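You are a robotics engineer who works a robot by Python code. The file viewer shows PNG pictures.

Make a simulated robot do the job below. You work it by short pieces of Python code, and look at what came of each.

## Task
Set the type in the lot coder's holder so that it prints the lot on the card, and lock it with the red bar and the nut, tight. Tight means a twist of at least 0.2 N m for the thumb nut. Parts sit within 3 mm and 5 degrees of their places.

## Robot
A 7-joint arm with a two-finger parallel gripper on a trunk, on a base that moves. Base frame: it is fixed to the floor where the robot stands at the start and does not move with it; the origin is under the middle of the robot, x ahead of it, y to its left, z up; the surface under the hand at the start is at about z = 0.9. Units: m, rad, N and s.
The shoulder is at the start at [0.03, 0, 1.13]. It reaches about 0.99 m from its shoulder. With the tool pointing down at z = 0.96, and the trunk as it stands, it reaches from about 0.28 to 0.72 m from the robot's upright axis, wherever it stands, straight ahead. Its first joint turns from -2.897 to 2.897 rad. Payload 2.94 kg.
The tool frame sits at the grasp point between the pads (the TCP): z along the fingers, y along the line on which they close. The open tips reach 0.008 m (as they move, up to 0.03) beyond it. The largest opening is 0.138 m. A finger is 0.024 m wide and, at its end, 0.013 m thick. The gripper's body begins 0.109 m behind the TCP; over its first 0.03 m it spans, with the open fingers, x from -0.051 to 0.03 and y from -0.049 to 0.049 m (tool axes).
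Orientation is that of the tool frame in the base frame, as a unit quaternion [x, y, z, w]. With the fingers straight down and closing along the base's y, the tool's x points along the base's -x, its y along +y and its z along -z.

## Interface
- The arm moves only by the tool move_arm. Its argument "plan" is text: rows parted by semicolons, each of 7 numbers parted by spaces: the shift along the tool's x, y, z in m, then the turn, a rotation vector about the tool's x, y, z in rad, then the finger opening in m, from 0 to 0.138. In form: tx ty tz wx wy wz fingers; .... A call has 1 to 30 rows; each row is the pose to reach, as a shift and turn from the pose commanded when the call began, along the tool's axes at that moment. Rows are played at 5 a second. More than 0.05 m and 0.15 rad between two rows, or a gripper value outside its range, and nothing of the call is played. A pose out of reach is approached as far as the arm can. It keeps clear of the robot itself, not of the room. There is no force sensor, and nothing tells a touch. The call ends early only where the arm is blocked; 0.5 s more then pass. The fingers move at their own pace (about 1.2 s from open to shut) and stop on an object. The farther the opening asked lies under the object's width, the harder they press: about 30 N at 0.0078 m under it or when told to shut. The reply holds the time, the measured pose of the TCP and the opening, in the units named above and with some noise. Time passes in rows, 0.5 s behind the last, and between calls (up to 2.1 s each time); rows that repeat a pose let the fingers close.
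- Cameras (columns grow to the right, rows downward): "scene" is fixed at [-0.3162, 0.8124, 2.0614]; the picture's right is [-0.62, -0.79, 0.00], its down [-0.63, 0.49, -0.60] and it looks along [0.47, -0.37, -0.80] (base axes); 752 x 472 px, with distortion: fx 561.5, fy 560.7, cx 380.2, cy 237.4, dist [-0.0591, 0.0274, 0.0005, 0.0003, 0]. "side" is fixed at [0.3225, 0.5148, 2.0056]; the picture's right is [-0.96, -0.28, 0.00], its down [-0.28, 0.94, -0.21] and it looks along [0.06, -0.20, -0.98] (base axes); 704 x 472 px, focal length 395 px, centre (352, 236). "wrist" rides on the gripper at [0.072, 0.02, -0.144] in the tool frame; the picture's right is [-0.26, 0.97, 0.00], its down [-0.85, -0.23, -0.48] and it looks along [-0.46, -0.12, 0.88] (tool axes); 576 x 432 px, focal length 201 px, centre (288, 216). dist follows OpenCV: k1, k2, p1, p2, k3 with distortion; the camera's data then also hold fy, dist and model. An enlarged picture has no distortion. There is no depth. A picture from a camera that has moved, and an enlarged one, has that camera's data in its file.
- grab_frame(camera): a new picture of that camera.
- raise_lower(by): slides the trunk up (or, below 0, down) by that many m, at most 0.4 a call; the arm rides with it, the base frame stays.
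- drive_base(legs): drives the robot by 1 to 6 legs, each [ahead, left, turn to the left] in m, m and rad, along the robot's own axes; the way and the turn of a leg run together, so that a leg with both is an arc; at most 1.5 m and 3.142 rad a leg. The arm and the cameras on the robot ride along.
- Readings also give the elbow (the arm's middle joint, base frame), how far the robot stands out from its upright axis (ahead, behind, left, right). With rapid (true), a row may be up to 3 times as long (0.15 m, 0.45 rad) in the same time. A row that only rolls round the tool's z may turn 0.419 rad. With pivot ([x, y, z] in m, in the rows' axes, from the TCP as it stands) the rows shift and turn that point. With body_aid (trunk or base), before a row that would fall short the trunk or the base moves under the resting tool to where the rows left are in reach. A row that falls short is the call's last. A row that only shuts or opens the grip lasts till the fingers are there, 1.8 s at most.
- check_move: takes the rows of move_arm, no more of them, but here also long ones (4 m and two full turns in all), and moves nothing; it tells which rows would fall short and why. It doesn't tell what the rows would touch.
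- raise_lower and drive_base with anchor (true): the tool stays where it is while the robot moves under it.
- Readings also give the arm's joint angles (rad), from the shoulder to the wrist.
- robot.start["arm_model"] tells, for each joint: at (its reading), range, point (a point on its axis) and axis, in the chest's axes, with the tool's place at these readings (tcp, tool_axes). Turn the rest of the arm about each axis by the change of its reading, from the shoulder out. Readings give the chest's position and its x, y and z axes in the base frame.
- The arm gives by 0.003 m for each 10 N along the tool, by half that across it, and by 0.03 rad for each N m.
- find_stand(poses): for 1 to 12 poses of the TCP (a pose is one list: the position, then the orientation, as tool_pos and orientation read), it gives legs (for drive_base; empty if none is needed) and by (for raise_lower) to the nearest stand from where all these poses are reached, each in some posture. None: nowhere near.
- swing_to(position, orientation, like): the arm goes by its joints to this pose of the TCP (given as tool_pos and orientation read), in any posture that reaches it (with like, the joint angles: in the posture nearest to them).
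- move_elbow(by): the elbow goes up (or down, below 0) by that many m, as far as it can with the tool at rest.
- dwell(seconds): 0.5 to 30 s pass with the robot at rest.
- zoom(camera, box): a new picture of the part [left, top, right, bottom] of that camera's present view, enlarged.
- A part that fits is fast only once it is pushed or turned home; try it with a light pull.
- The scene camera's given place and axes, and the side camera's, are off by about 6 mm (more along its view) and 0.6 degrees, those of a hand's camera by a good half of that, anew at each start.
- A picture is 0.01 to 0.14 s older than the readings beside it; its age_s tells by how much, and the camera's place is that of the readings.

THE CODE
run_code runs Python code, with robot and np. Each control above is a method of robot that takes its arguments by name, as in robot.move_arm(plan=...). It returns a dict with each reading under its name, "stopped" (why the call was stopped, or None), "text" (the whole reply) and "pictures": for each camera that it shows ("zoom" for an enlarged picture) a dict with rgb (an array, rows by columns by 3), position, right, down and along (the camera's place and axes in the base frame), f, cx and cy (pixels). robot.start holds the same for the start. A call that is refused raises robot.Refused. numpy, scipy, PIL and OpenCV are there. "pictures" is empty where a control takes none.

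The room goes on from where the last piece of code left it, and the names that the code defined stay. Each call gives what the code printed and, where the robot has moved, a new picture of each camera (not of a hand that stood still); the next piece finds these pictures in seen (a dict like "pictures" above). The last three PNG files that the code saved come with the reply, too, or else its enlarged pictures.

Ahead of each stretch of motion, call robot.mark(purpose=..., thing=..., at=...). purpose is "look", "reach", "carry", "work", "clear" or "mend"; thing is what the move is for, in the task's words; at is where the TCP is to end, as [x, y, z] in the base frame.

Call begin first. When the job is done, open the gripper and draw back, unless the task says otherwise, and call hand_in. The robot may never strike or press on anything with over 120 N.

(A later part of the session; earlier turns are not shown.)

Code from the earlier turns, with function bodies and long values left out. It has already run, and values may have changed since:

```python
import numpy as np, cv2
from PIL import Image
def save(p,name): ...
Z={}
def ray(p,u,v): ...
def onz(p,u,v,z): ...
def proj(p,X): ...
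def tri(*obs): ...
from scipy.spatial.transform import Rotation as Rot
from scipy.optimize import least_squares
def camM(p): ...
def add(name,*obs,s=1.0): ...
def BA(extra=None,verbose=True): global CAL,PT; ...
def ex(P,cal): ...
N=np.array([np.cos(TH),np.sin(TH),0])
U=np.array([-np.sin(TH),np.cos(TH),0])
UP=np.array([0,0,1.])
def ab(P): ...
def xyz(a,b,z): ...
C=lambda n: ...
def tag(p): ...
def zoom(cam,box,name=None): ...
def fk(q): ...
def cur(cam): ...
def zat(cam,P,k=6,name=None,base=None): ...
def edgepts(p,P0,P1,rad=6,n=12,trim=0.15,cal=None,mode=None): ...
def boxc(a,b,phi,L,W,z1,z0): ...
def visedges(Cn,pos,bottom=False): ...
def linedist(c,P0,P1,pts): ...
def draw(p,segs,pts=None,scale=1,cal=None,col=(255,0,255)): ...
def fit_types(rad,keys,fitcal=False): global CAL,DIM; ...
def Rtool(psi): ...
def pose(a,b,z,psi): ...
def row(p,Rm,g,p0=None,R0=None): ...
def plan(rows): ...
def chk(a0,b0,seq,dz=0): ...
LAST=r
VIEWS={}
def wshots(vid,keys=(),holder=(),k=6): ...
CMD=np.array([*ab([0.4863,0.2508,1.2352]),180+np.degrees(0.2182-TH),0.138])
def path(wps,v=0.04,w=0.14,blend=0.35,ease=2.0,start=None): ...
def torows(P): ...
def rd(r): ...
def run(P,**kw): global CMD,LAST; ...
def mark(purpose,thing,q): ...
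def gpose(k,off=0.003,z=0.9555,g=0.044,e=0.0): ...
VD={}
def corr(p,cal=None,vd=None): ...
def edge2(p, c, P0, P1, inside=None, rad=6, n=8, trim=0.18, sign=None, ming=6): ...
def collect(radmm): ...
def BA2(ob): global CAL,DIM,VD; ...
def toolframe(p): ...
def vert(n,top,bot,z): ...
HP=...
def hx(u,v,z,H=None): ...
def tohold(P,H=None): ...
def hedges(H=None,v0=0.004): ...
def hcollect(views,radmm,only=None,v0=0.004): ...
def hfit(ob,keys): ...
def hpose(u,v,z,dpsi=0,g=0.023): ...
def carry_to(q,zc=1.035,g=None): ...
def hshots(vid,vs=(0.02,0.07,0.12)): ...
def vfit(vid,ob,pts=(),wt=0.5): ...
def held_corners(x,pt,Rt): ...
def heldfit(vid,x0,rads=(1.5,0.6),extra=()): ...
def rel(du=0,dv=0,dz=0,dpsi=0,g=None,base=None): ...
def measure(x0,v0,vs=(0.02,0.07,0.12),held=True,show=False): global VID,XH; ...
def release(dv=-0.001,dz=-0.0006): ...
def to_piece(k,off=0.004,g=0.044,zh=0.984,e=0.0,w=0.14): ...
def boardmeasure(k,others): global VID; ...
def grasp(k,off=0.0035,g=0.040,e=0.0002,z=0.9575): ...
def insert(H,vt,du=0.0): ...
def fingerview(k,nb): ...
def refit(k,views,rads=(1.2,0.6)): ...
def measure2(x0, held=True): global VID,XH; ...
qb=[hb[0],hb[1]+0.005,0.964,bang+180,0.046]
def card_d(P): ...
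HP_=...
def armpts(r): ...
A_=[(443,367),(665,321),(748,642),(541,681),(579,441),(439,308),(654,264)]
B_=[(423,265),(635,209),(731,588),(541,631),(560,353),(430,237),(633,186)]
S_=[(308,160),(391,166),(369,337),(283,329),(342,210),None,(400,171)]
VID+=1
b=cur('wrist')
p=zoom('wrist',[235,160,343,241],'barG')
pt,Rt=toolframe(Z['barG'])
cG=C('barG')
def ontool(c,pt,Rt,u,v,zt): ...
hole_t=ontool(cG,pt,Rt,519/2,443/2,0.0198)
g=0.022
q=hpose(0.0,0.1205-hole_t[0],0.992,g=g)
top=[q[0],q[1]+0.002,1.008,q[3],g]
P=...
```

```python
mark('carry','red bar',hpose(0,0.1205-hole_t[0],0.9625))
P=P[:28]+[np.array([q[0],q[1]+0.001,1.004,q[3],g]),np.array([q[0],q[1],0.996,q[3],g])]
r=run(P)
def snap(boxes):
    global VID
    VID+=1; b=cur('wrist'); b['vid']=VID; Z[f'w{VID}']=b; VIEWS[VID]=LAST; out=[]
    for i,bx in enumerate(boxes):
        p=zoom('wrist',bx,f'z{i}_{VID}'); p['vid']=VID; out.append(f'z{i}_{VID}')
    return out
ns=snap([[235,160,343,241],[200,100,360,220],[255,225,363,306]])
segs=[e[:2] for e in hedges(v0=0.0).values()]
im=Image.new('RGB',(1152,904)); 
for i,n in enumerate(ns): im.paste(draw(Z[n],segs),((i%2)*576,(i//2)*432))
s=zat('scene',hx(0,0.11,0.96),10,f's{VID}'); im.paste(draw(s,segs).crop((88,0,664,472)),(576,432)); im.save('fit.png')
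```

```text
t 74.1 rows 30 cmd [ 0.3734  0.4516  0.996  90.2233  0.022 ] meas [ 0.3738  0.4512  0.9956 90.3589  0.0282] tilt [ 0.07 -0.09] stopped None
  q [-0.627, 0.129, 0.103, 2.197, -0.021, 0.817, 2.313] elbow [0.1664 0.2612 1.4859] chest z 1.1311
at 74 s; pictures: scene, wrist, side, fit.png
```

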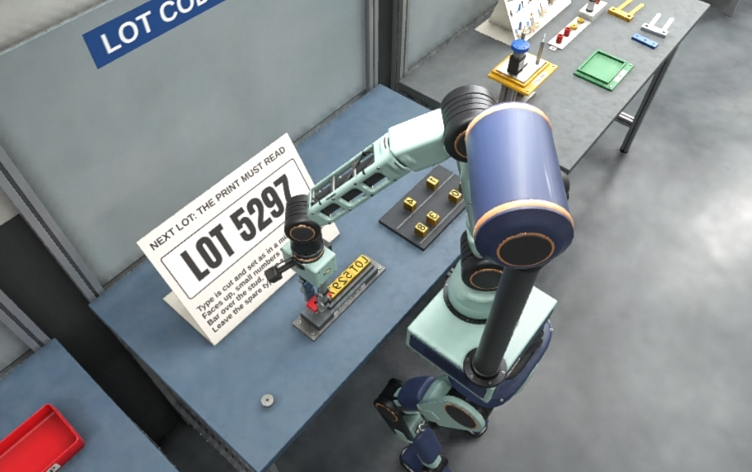

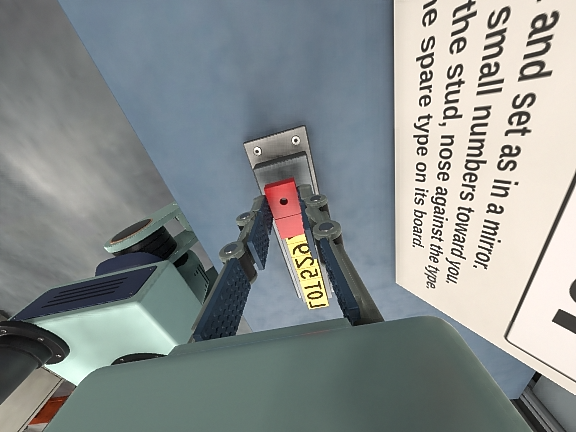

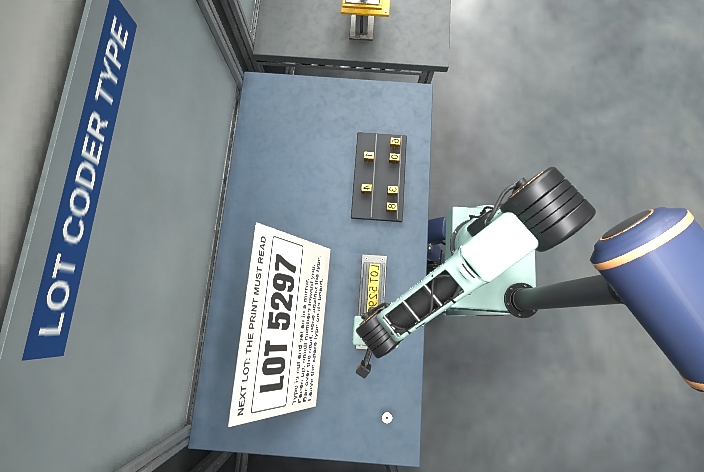

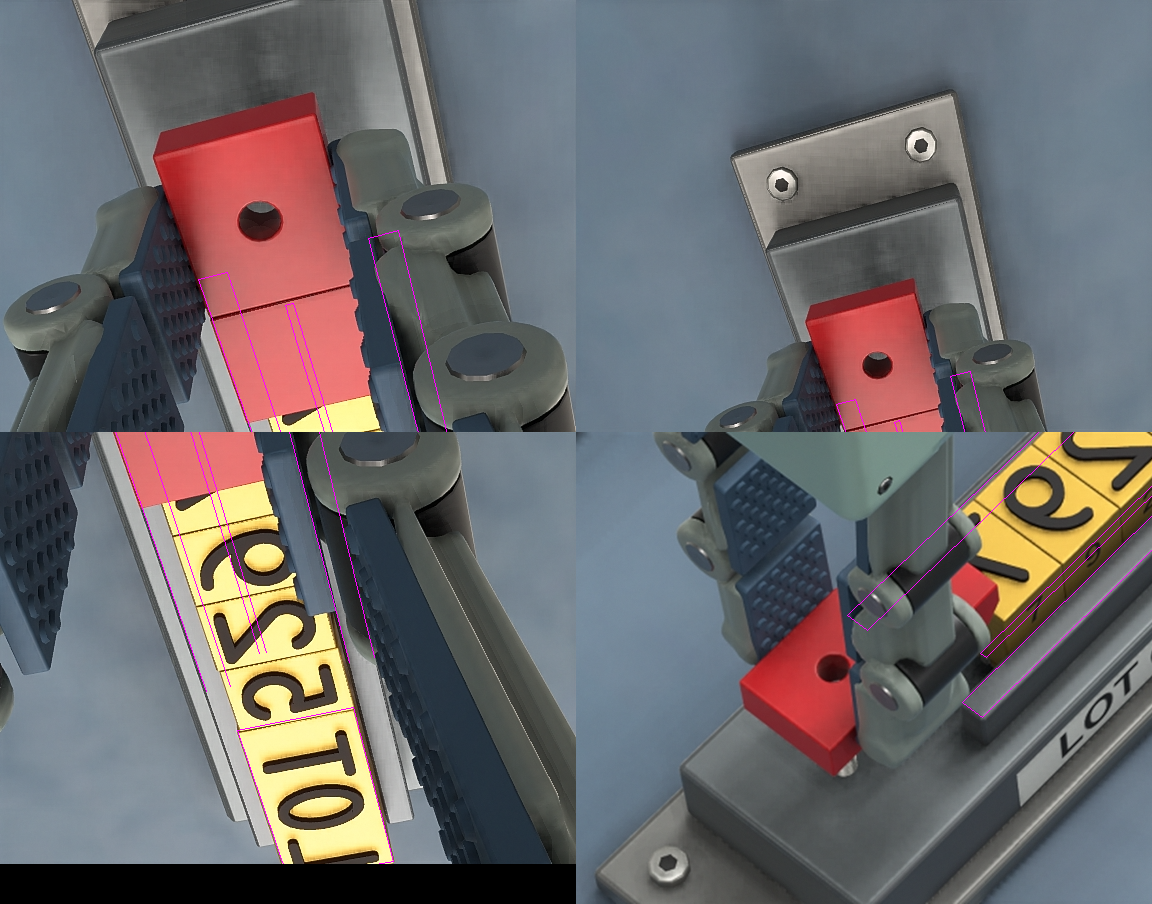

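```python
from scipy.ndimage import label, binary_fill_holes
def blob(n,X,rmm,dark=True,frac=0.5):
    p=Z[n]; c=C(n); u,v=proj(c,X)[0]; rad=rmm*1e-3*c['f']/((X-c['position'])@c['along'])
    g=p['rgb'].astype(float).mean(2); Hh,Ww=g.shape
    if not(rad<u<Ww-rad and rad<v<Hh-rad): return None
    yy,xx=np.mgrid[:Hh,:Ww]; m=(xx+.5-u)**2+(yy+.5-v)**2<rad**2
    lo,hi=np.percentile(g[m],[4,96]); t=lo+(hi-lo)*frac
    lab,k=label(m&((g<t) if dark else (g>t))); i=lab[int(v),int(u)]
    if i==0: return None
    mm=binary_fill_holes(lab==i); return (xx[mm].mean()+.5,yy[mm].mean()+.5)
cand=[n for n in Z if n.startswith('h2_wrist') and Z[n]['vid']>=4]+['h1_wrist17','h1_wrist18']
FP={}
for nm,rmm,dark,fr in [('scrLB',3.2,True,0.3),('scrLF',3.2,True,0.3),('stud',2.9,False,0.7)]:
    ob=[(n,blob(n,PT[nm],rmm,dark,fr)) for n in cand]; ob=[(n,q) for n,q in ob if q]
    if nm=='stud': ob=[o for o in ob if Z[o[0]]['vid']<=14]
    X,e=tri(*[(C(n),*q) for n,q in ob]); print(nm,len(ob),tohold(X),tohold(PT[nm]),e); FP[nm]=X
    print([tohold(onz(C(n),*q,PT[nm][2]))[:2].round(4).tolist() for n,q in ob])
tiles=[]
for n in cand:
    u,v=proj(C(n),PT['stud'])[0]; im=draw(Z[n],[(PT['stud']-0.004*N,PT['stud']+0.004*N),(PT['stud']-0.004*U,PT['stud']+0.004*U)],scale=3); tiles.append(np.array(im.crop((int(3*u-100),int(3*v-100),int(3*u+100),int(3*v+100)))))
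while len(tiles)%6: tiles.append(tiles[0]*0)
save(np.vstack([np.hstack(tiles[i:i+6]) for i in range(0,len(tiles),6)]),'fit.png')
```

```text
scrLB 2 [0.0223 0.1588 0.8986] [0.0225 0.1583 0.9108] [0.0002, 0.0002]
[[0.0226, 0.1585], [0.0222, 0.1582]]
scrLF 11 [-0.0216  0.1584  0.9127] [-0.0217  0.1584  0.9109] [0.0002, 0.0, 0.0001, 0.0003, 0.0002, 0.0001, 0.0001, 0.0001, 0.0004, 0.0002, 0.0002]
[[-0.022, 0.1587], [-0.022, 0.1589], [-0.0219, 0.159], [-0.022, 0.1591], [-0.0221, 0.159], [-0.0221, 0.159], [-0.022, 0.1586], [-0.022, 0.1587], [-0.0221, 0.1583], [-0.022, 0.1586], [-0.0222, 0.1583]]
stud 9 [0.0003 0.1203 0.9537] [0.0004 0.1205 0.9523] [0.0002, 0.0001, 0.0001, 0.0002, 0.0002, 0.0001, 0.0, 0.0001, 0.0002]
[[0.0, 0.1204], [0.0001, 0.1205], [0.0002, 0.1206], [0.0001, 0.1206], [0.0001, 0.1205], [0.0001, 0.1205], [0.0001, 0.1202], [0.0002, 0.1202], [0.0001, 0.1201]]
at 74 s; pictures: fit.png
```

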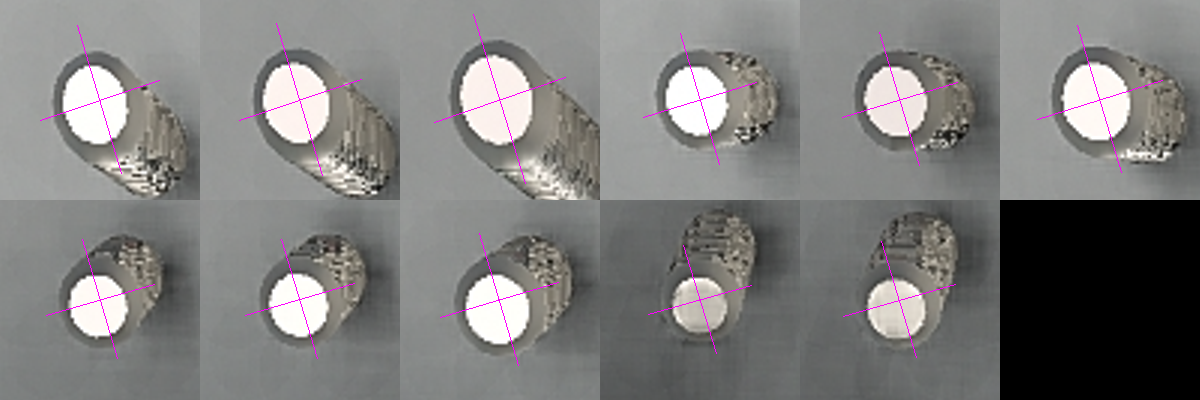

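```python
STUD=hx(0.0002,0.1203,0.9535)
for nm in ('scrLB','scrLF'):
    L_=[]
    for n in cand:
        if Z[n]['vid']<8: continue
        qq=blob(n,PT[nm],2.6,True,0.35)
        if qq: L_.append(onz(C(n),*qq,0.9122))
    print(nm,[tohold(x)[:2].round(4).tolist() for x in L_]); FP[nm]=np.median(L_,0)
def locate(ns):
    vid=Z[ns[0]]['vid']; VD[vid]=np.zeros(6)
    for it,(rad,rm) in enumerate([(1.5,3.0),(0.6,2.6)]):
        pp=[]
        for nm in ('scrLB','scrLF'):
            qq=blob(ns[1],FP[nm],rm,True,0.35)
            if qq: pp+=[(ns[1],FP[nm],qq)]*9
        ob=hcollect(ns[2:3],rad,['lotB','lotF','lotR'])
        vfit(vid,ob,pp)
    print('screws used',len(pp)//9,[ (proj(C(n),X)[0]-uv).round(2) for n,X,uv in pp[::9]],[o[1] for o in ob])
BARC=None
def barfit(n,x0):
    pt,Rt=toolframe(Z[n]); c=C(n); p=Z[n]
    red=p['rgb'][...,0].astype(float)-p['rgb'][...,1:].mean(2)
    def corners(x):
        Rl=Rot.from_rotvec([0,x[4],x[3]]).as_matrix()
        cs=np.array([[0.0157,0.01385,0],[0.0157,-0.01385,0],[-0.039,-0.01385,0],[-0.039,0.01385,0],[0,0,0],[0,0,0.0115],[0.0157,0.01385,0.0115],[0.0157,-0.01385,0.0115]])
        return pt+(cs@Rl.T+x[:3])@Rt.T
    Cn=corners(np.array(x0)); Hh=np.array([tohold(P) for P in Cn]); e=Hh[0]-Hh[3]
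    print('hole top',Hh[4],'hole bottom',Hh[5],'nose',(Hh[2]+Hh[3])/2,'tool',tohold(pt)); return Cn,Hh
locate(ns)
pt,Rt=toolframe(Z[ns[0]]); print(np.array([ontool(C(ns[0]),pt,Rt,u,v,0.0198) for u,v in [(154,157),(316,114),(248,422),(260,221)]]))
XB=[0.0037,-0.0001,0.0198,0,0]
Cn,Hh=barfit(ns[0],XB)
BS=[(0,1),(1,2),(2,3),(3,0),(0,6),(1,7),(6,7),(4,5)]
def ring(c,r,n=24): return [(c+r*(np.cos(t)*N+np.sin(t)*U),c+r*(np.cos(t+2*np.pi/n)*N+np.sin(t+2*np.pi/n)*U)) for t in np.arange(n)*2*np.pi/n]
segs=[(Cn[i],Cn[j]) for i,j in BS]+ring(Cn[4],0.0036)+[(STUD,STUD-0.022*UP)]
draw(Z[ns[0]],segs,scale=2).save('fit.png'); draw(Z[f's{VID}'],segs,scale=2).save('fit2.png')
```

```text
scrLB [[0.0226, 0.1584], [0.0222, 0.1582]]
scrLF [[-0.0217, 0.1586], [-0.0218, 0.1585], [-0.0218, 0.1584], [-0.0217, 0.1584], [-0.0217, 0.1585], [-0.0218, 0.1581], [-0.0217, 0.1585], [-0.0219, 0.1583]]
view 22 [-0.0001  0.0004  0.      0.0007  0.0003  0.0004] med 0.04279795851958094
view 22 [-0.0001  0.0004  0.      0.0008  0.0003  0.0004] med 0.04326986122426509
screws used 2 [array([ 0.04, -0.06]), array([-0.22, -0.05])] ['lotB', 'lotF']
[[ 0.0193 -0.0136  0.0198]
 [ 0.0195  0.0138  0.0198]
 [-0.0353 -0.0133  0.0198]
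 [ 0.0038  0.      0.0198]]
hole top [-0.0008  0.1204  0.9767] hole bottom [-0.0008  0.1204  0.9652] nose [-0.0008  0.0814  0.9767] tool [-0.0007  0.1167  0.9965]
at 74 s; pictures: fit.png, fit2.png
```

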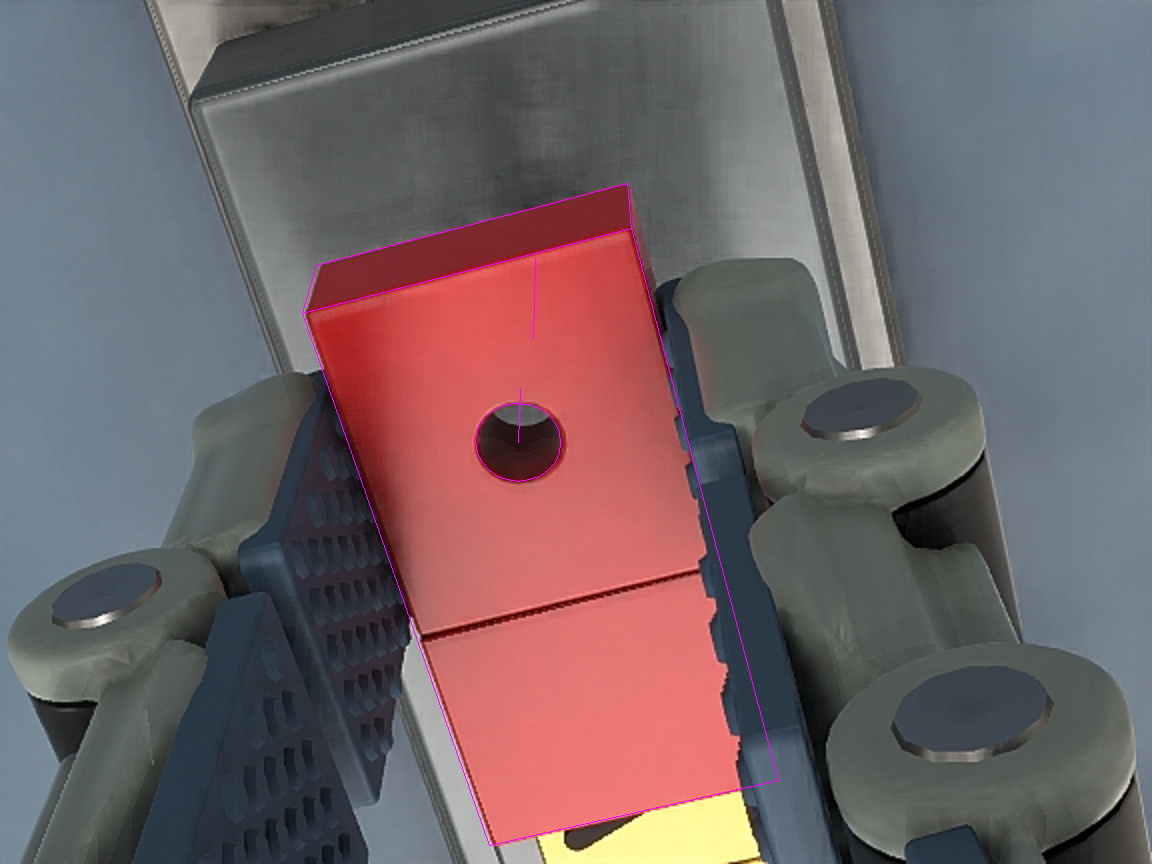

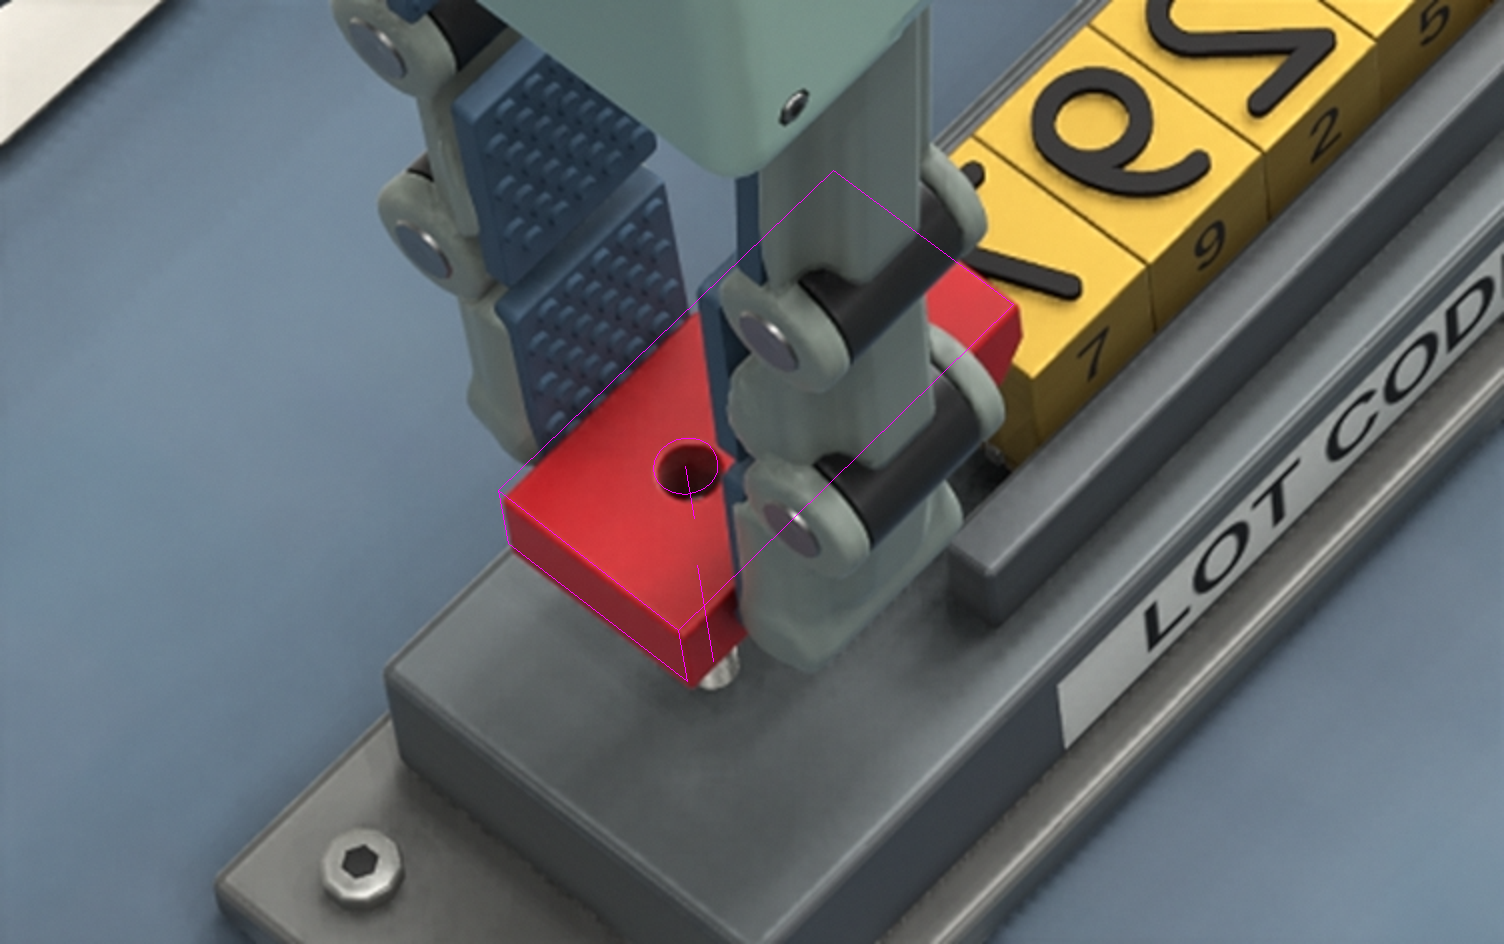

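```python
run([rel(0.0007,0.0001,-0.004),rel(0.0007,0.0001,-0.0075),rel(0.0007,0.0001,-0.0085)])
XB=[0.0035,-0.0001,0.0205,0,0]
def barcheck():
    ns=snap([[235,160,343,241],[200,100,360,220],[255,235,363,316]]); locate(ns)
    pt,Rt=toolframe(Z[ns[0]]); Cn,Hh=barfit(ns[0],XB)
    segs=[(Cn[i],Cn[j]) for i,j in BS]+ring(Cn[4],0.0036)+[(STUD,STUD-0.022*UP)]
    s=zat('scene',hx(0,0.11,0.95),10,f's{VID}')
    im=Image.new('RGB',(1328,472)); im.paste(draw(Z[ns[0]],segs),(0,0)); im.paste(draw(s,segs),(576,0)); im.save('fit.png')
    return Hh
Hh=barcheck()
```

```text
t 75.0 rows 3 cmd [ 0.3741  0.4517  0.9875 90.2233  0.022 ] meas [ 0.3743  0.4518  0.9886 90.3589  0.0282] tilt [ 0.06 -0.25] stopped None
  q [-0.627, 0.148, 0.103, 2.204, -0.024, 0.792, 2.314] elbow [0.1731 0.2668 1.4821] chest z 1.1311
view 23 [-0.001  -0.0002  0.     -0.0003  0.0019 -0.0003] med 0.27847207039945177
view 23 [-0.0013 -0.0002  0.0003 -0.0005  0.0028 -0.0001] med 0.08082823818875795
screws used 2 [array([-0.08,  0.07]), array([-0.64,  0.12])] ['lotB']
hole top [0.0002 0.1208 0.9666] hole bottom [0.0002 0.1207 0.9551] nose [0.0002 0.0818 0.9667] tool [0.0003 0.1173 0.9871]
at 75 s; pictures: scene, wrist, side, fit.png
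```

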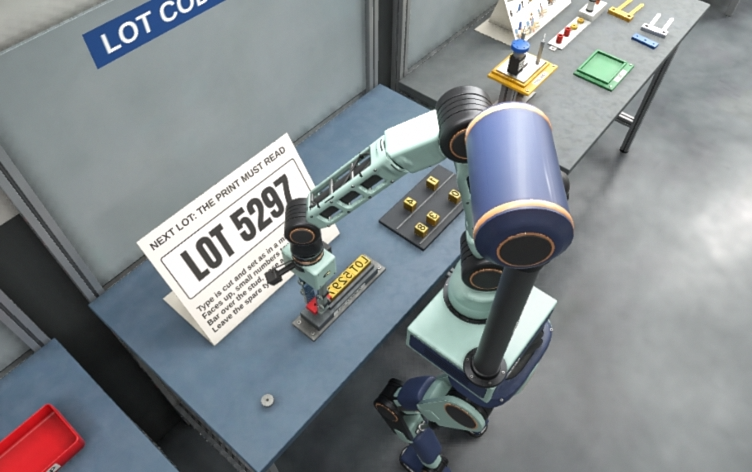

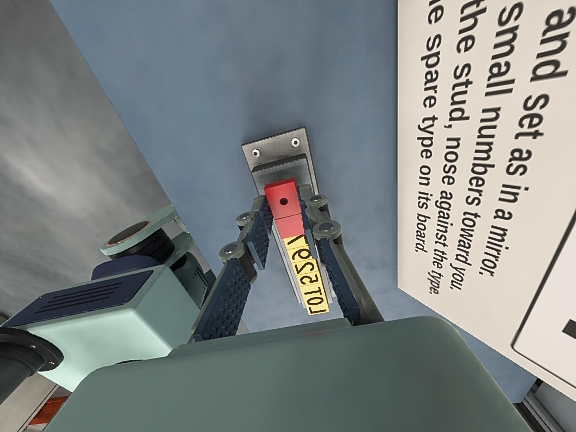

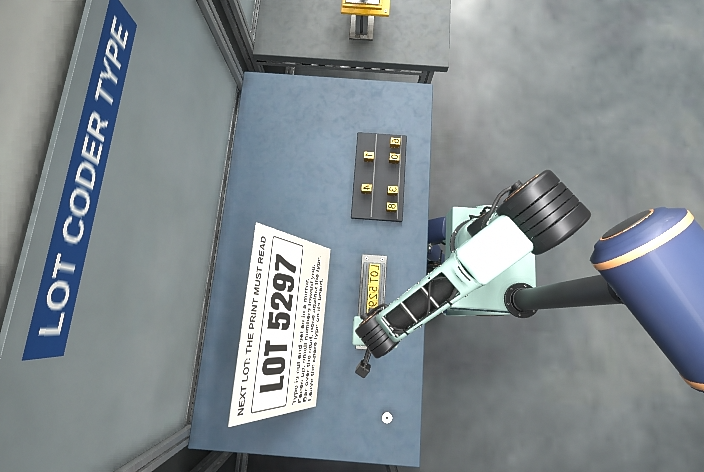

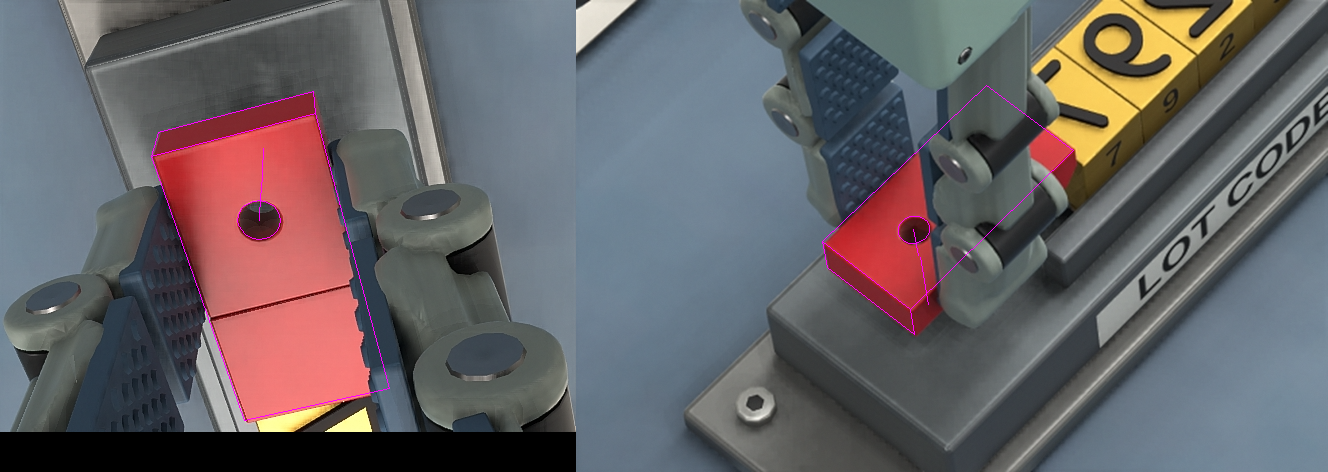

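```python
run([rel(-0.0001,-0.0004,-0.001),rel(-0.0001,-0.0004,-0.004),rel(-0.0001,-0.0005,-0.008),rel(-0.0001,-0.0005,-0.012),rel(-0.0001,-0.0005,-0.016),rel(-0.0001,-0.0006,-0.020),rel(-0.0001,-0.0007,-0.023),rel(-0.0001,-0.0008,-0.0243)])
Hh=barcheck()
```

```text
t 76.8 rows 8 cmd [ 0.374   0.4509  0.9632 90.2233  0.022 ] meas [ 0.3734  0.4516  0.9704 90.5202  0.0284] tilt [0.41 0.04] stopped None
  q [-0.628, 0.183, 0.099, 2.224, -0.033, 0.731, 2.321] elbow [0.184  0.2756 1.478 ] chest z 1.1305
view 24 [-0.0005  0.0001  0.      0.0002  0.001   0.0001] med 0.07554632572485313
view 24 [-0.0005  0.0001  0.      0.0002  0.0011  0.0001] med 0.0726249642826815
screws used 2 [array([-0.08,  0.11]), array([-0.25, -0.09])] ['lotB', 'lotF']
hole top [0.0007 0.1209 0.9501] hole bottom [0.0007 0.1209 0.9386] nose [0.0007 0.0819 0.95  ] tool [0.0006 0.1174 0.9706]
at 77 s; pictures: scene, wrist, side, fit.png
```

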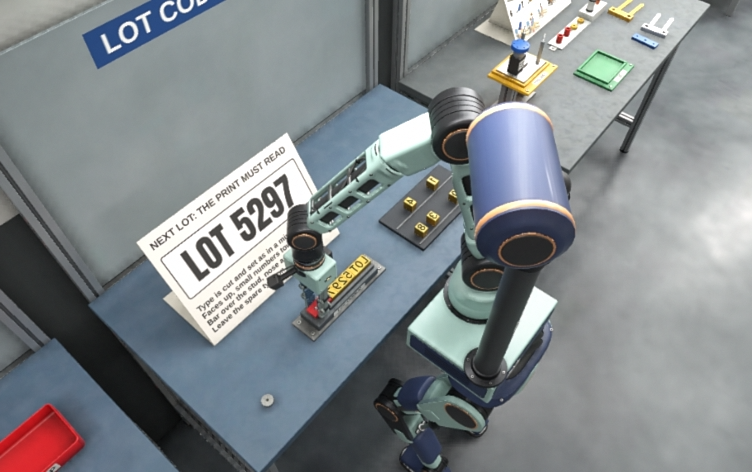

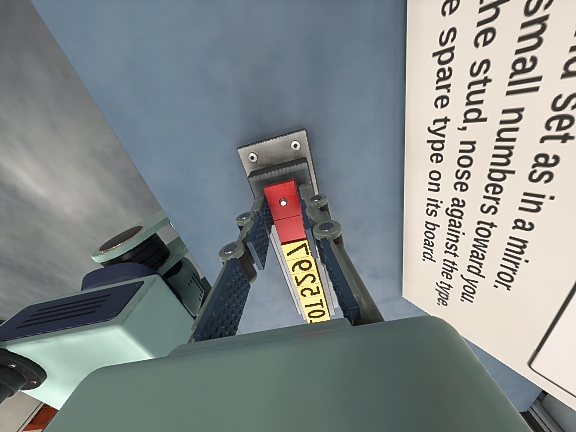

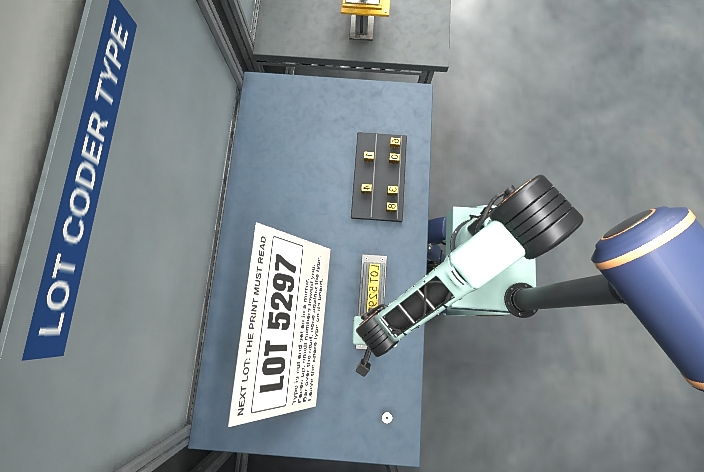

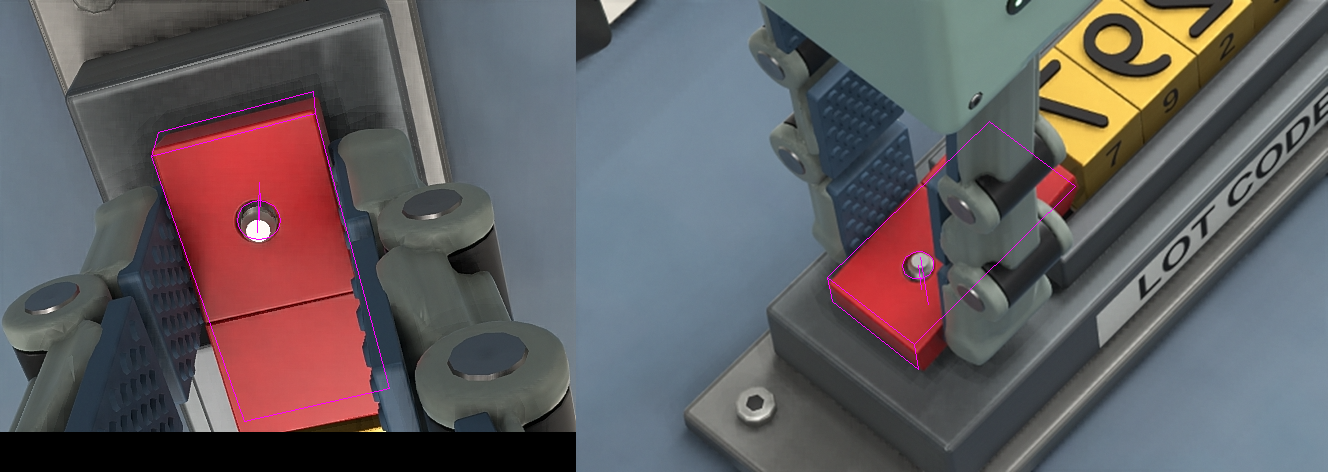

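```python
p=zoom('wrist',[250,195,346,267],'bn1'); p['vid']=VID
Image.fromarray(p['rgb']).resize((1152,864),Image.BICUBIC).save('fit.png')
p=zat('scene',hx(0,0.10,0.945),16,'bn2'); Image.fromarray(p['rgb']).save('fit2.png')
p=zoom('wrist',[235,160,331,232],'bn3'); p['vid']=VID
Image.fromarray(p['rgb']).resize((1152,864),Image.BICUBIC).save('fit3.png')
```

```text
at 77 s; pictures: fit.png, fit2.png, fit3.png
```

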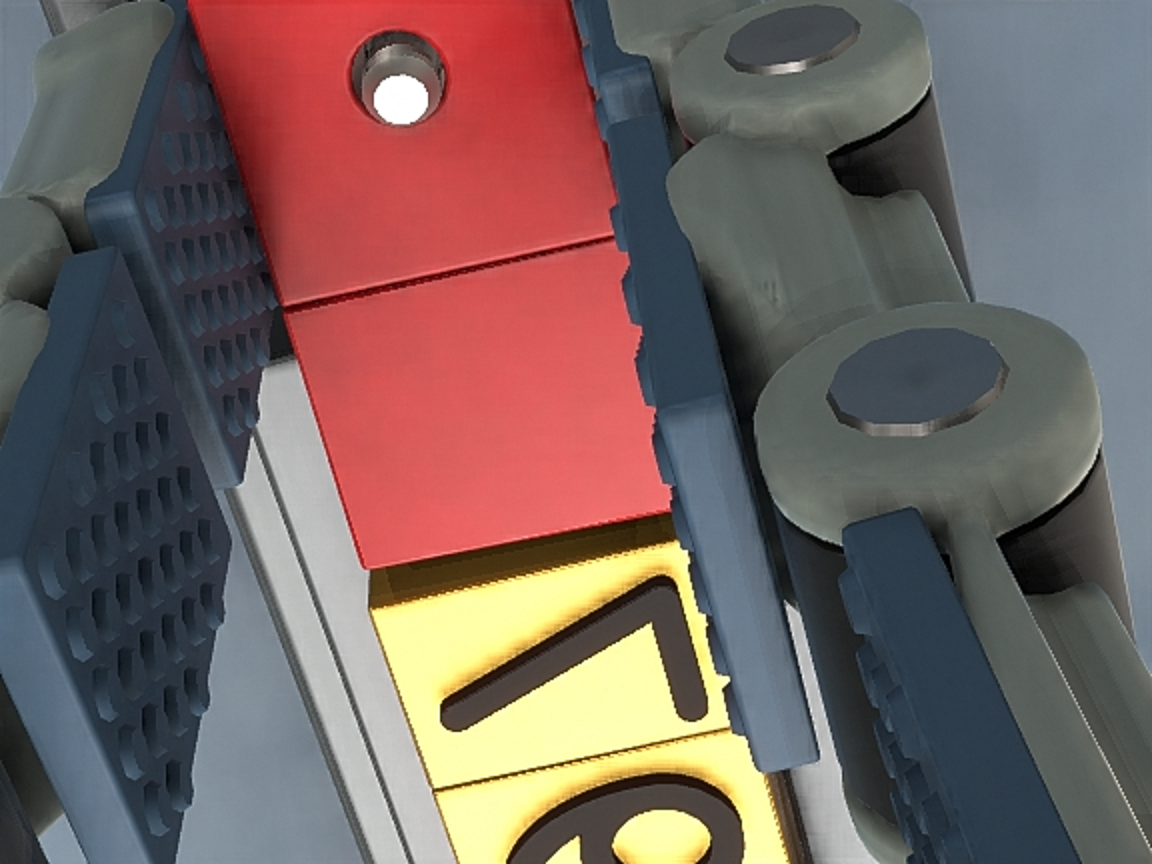

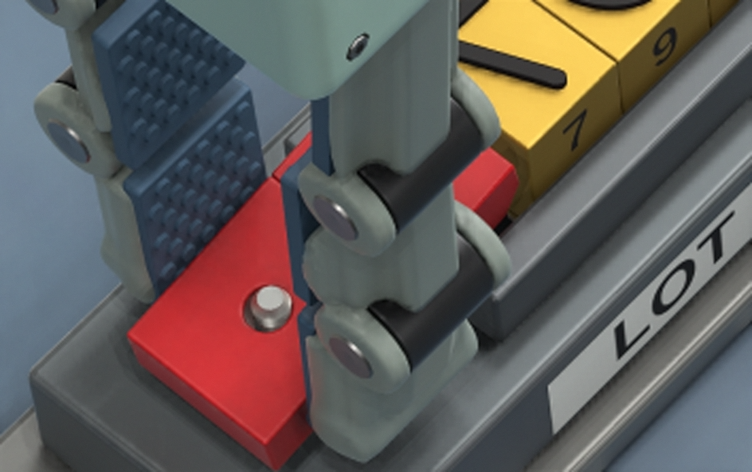

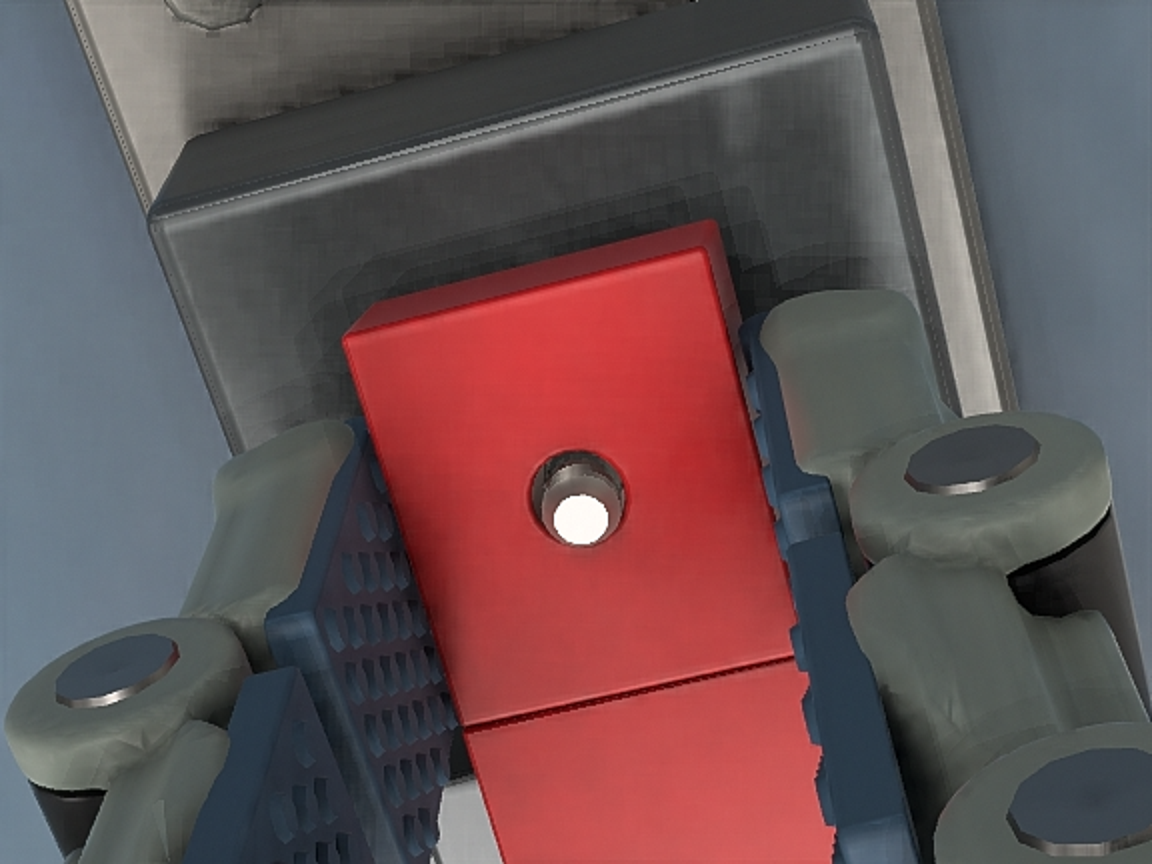

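```python
# bar model from the level in-hand picture
pt0,Rt0=toolframe(Z['barG'])
mp=np.array([ontool(C('barG'),pt0,Rt0,u/2,v/2,0.0205) for u,v in [(307,315),(633,228),(495,845),(519,443),(424,635)]]); print(mp-mp[3])
obs=[('bn3',(343,340),[0.0156,-0.0138,0],2),('bn3',(708,247),[0.0156,0.0138,0],2),('bn3',(374,302),[0.0158,-0.0138,0.0113],2),('bn3',(716,220),[0.0158,0.0138,0.0113],2),('bn3',(579,497),[0,0,0],2),('bn3',(464,729),[*(mp[4]-mp[3])[:2],0],2),
('bn1',(364,570),[*(mp[2]-mp[3])[:2],0],2),('bn2',(129,334),[0.0156,0.0138,0],1),('bn2',(273,445),[0.0156,-0.0138,0],1),('bn2',(515,168),[*(mp[2]-mp[3])[:2],0],1),('bn2',(268,308),[0,0,0],1)]
R90=Rtool(np.pi/2+HP['th'])
def barX(x,m): return hx(*x[:3])+R90@Rot.from_rotvec(x[3:6]).as_matrix()@np.array(m)
def res(x): return np.concatenate([(proj(C(n),barX(x,m))[0]-np.array(uv)/s)*(1 if s==2 else 0.5) for n,uv,m,s in obs])
o=least_squares(res,[0,0.12,0.95,0,0,0],x_scale=1e-3); print(o.x[:3],np.degrees(o.x[3:]),o.fun.round(1))
for nm,m in [('nose bottom back',[-0.033,0.0137,0.0113]),('nose bottom front',[-0.033,-0.0137,0.0113]),('rail end back',[-0.024,0.0137,0.0113]),('rail end front',[-0.024,-0.0137,0.0113]),('tail bottom',[0.0157,0,0.0113]),('hole bottom',[0,0,0.0113]),('nose tip',[-0.039,0,0])]: print(nm,tohold(barX(o.x,m)))
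```

```text
[[ 0.0156 -0.0136  0.    ]
 [ 0.0158  0.014   0.    ]
 [-0.0392 -0.0134  0.    ]
 [ 0.      0.      0.    ]
 [-0.0158 -0.0132  0.    ]]
[0.0002 0.1212 0.9503] [ -3.402  -10.0814   0.1104] [ 0.7 -0.8 -1.5  1.8 -0.1  2.2 -0.7  1.4 -0.9 -0.5  1.4 -2.8 -0.5 -0.7
  0.2 -0.5 -3.2 -0.7 -1.1 -1.3  0.5  0.5]
nose bottom back [0.0143 0.0868 0.9457]
nose bottom front [-0.0131  0.0867  0.9441]
rail end back [0.0144 0.0956 0.9442]
rail end front [-0.013   0.0955  0.9425]
tail bottom [0.001  0.1347 0.9364]
hole bottom [0.0008 0.1192 0.9392]
nose tip [-0.0001  0.0828  0.9571]
at 77 s; pictures: none, as the robot has not moved
```

```python
mark('mend','red bar',hpose(-0.0004,0.117,0.9635))
run([rel(0,0,0.005),rel(-0.0004,0,0.0083,dpsi=-0.2),rel(-0.0007,0,0.0083,dpsi=-0.3)])
Hh=barcheck()
p=zoom('wrist',[240,170,360,260],'bn1'); p['vid']=VID
Image.fromarray(p['rgb']).resize((1152,864),Image.BICUBIC).save('fit2.png')
p=zat('scene',hx(0,0.10,0.945),16,'bn2'); Image.fromarray(p['rgb']).save('fit3.png')
```

```text
t 77.5 rows 3 cmd [ 0.3733  0.4509  0.9715 89.9233  0.022 ] meas [ 0.3734  0.4516  0.9703 90.0367  0.0284] tilt [ 0.07 -0.09] stopped None
  q [-0.63, 0.18, 0.099, 2.225, -0.03, 0.737, 2.327] elbow [0.184  0.2756 1.478 ] chest z 1.1307
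view 25 [-0.0003  0.0003  0.0002  0.0004  0.0006 -0.0004] med 0.12340709040883348
view 25 [-0.0003  0.0003  0.0002  0.0004  0.0006 -0.0005] med 0.10184747760047358
screws used 2 [array([ 0.39, -0.04]), array([-0.49, -0.05])] ['lotB', 'lotF']
hole top [0.0005 0.1208 0.9493] hole bottom [0.0005 0.1208 0.9378] nose [0.0003 0.0818 0.9493] tool [0.0005 0.1173 0.9698]
at 78 s; pictures: scene, wrist, side, fit.png, fit2.png, fit3.png
```

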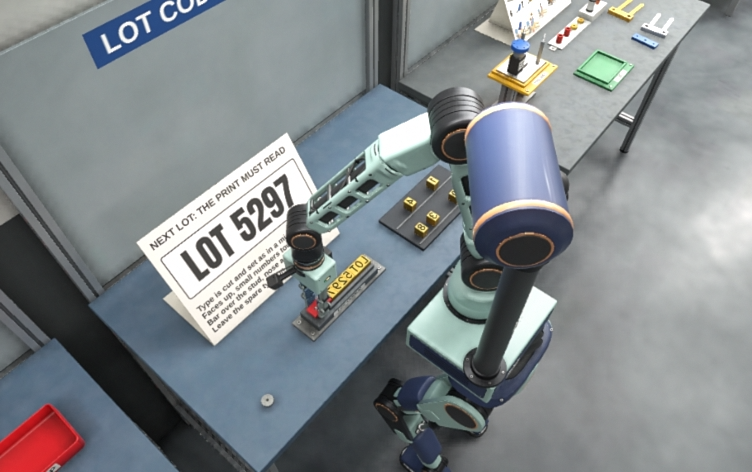

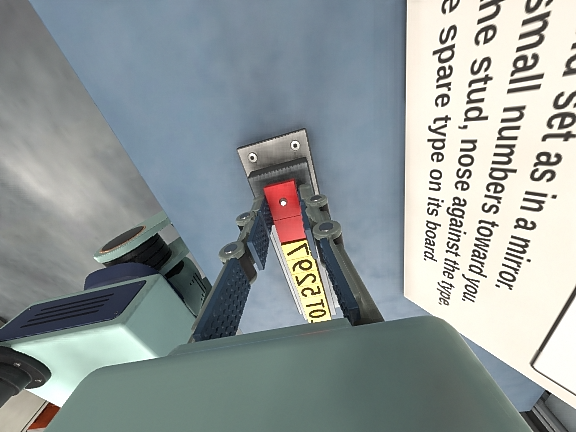

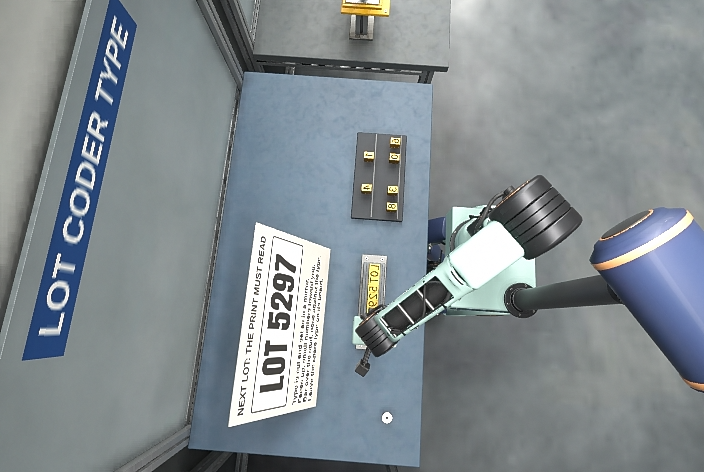

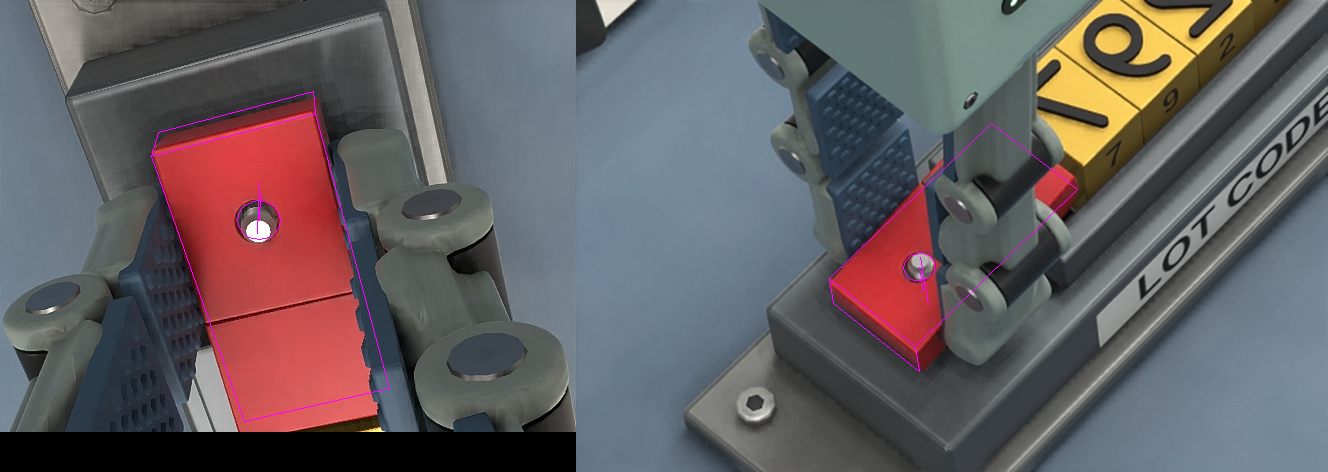

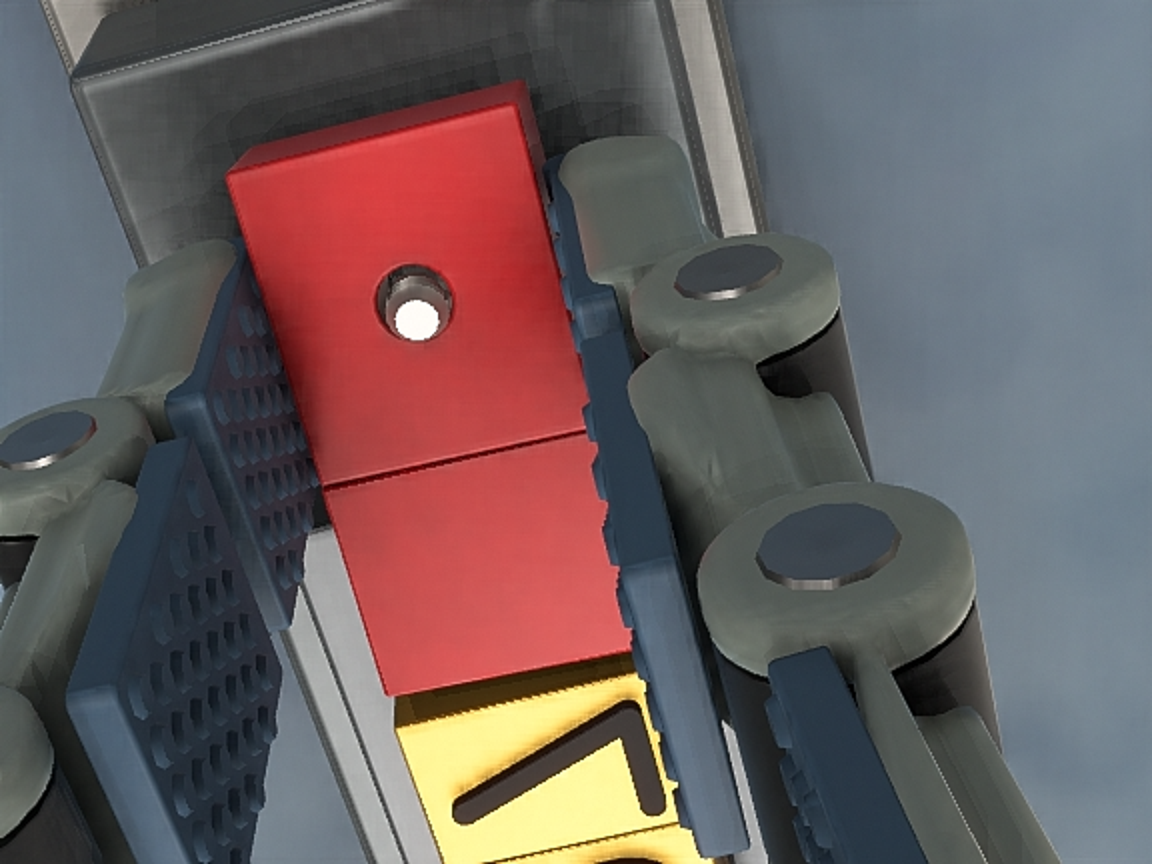

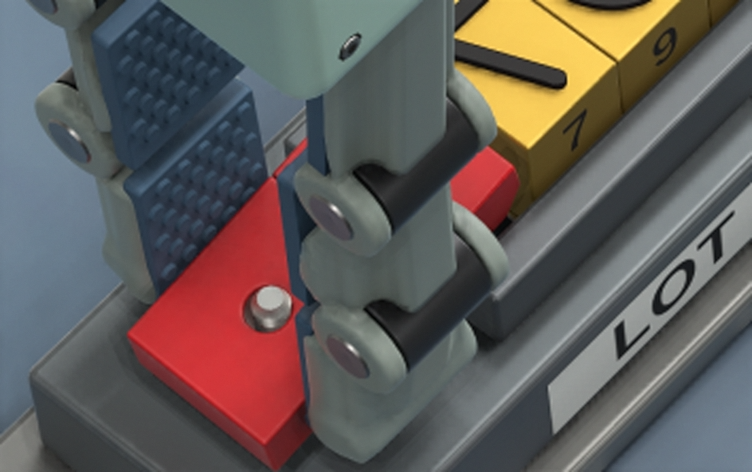

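```python
GP=xyz(*CMD[:3]); GR=Rtool(np.radians(CMD[3]))
def grun(poses,**kw):
    global GP,GR,LAST
    rows=[row(p,Rm,g,GP,GR) for p,Rm,g in poses]
    r=robot.move_arm(plan=plan(rows),**kw); LAST=r; GP,GR=poses[-1][0].copy(),poses[-1][1].copy()
    m,tilt=rd(r); print('t',r['t'],'cmd',ab(GP),'meas',m,'tilt',tilt.round(2),'stopped',r['stopped'],r['joint angles']); return r
piv=np.array([0.0035,0,0.026]); PIV=GP+GR@piv; GR0=GR.copy()
def barpose(yaw,pitch,dz=0,du=0,dv=0,g=0.022):
    Rm=Rot.from_rotvec(UP*np.radians(yaw)).as_matrix()@GR0@Rot.from_rotvec([0,np.radians(pitch),0]).as_matrix()
    return (PIV+UP*dz+N*du+U*dv-Rm@piv,Rm,g)
grun([barpose(-1.0,0,-0.0005),barpose(-1.0,2.5,-0.0005),barpose(-1.0,5,-0.0005),barpose(-1.0,7,-0.0005)])
def barlook():
    ns=snap([[240,165,360,255],[200,100,360,220],[255,235,363,316]]); locate(ns)
    Image.fromarray(Z[ns[0]]['rgb']).resize((1152,864),Image.BICUBIC).save('fit2.png')
    p=zat('scene',hx(0,0.10,0.945),14,'bn2'); Image.fromarray(p['rgb']).save('fit3.png'); return ns
ns=barlook()
```

```text
t 78.6 cmd [0.3731 0.4477 0.9704] meas [ 0.3751  0.448   0.9702 88.8596  0.0284] tilt [0.56 6.86] stopped None [-0.545, 0.131, 0.103, 2.302, 0.131, 0.634, 2.138]
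view 26 [ 0.0003  0.0008 -0.0001  0.0016 -0.0004  0.0003] med 0.055810456689319686
view 26 [ 0.0003  0.001  -0.      0.0019 -0.0004  0.0002] med 0.11669305879172498
screws used 2 [array([ 0.14, -0.17]), array([-0.18, -0.22])] ['lotB']
at 79 s; pictures: scene, wrist, side, fit2.png, fit3.png
```

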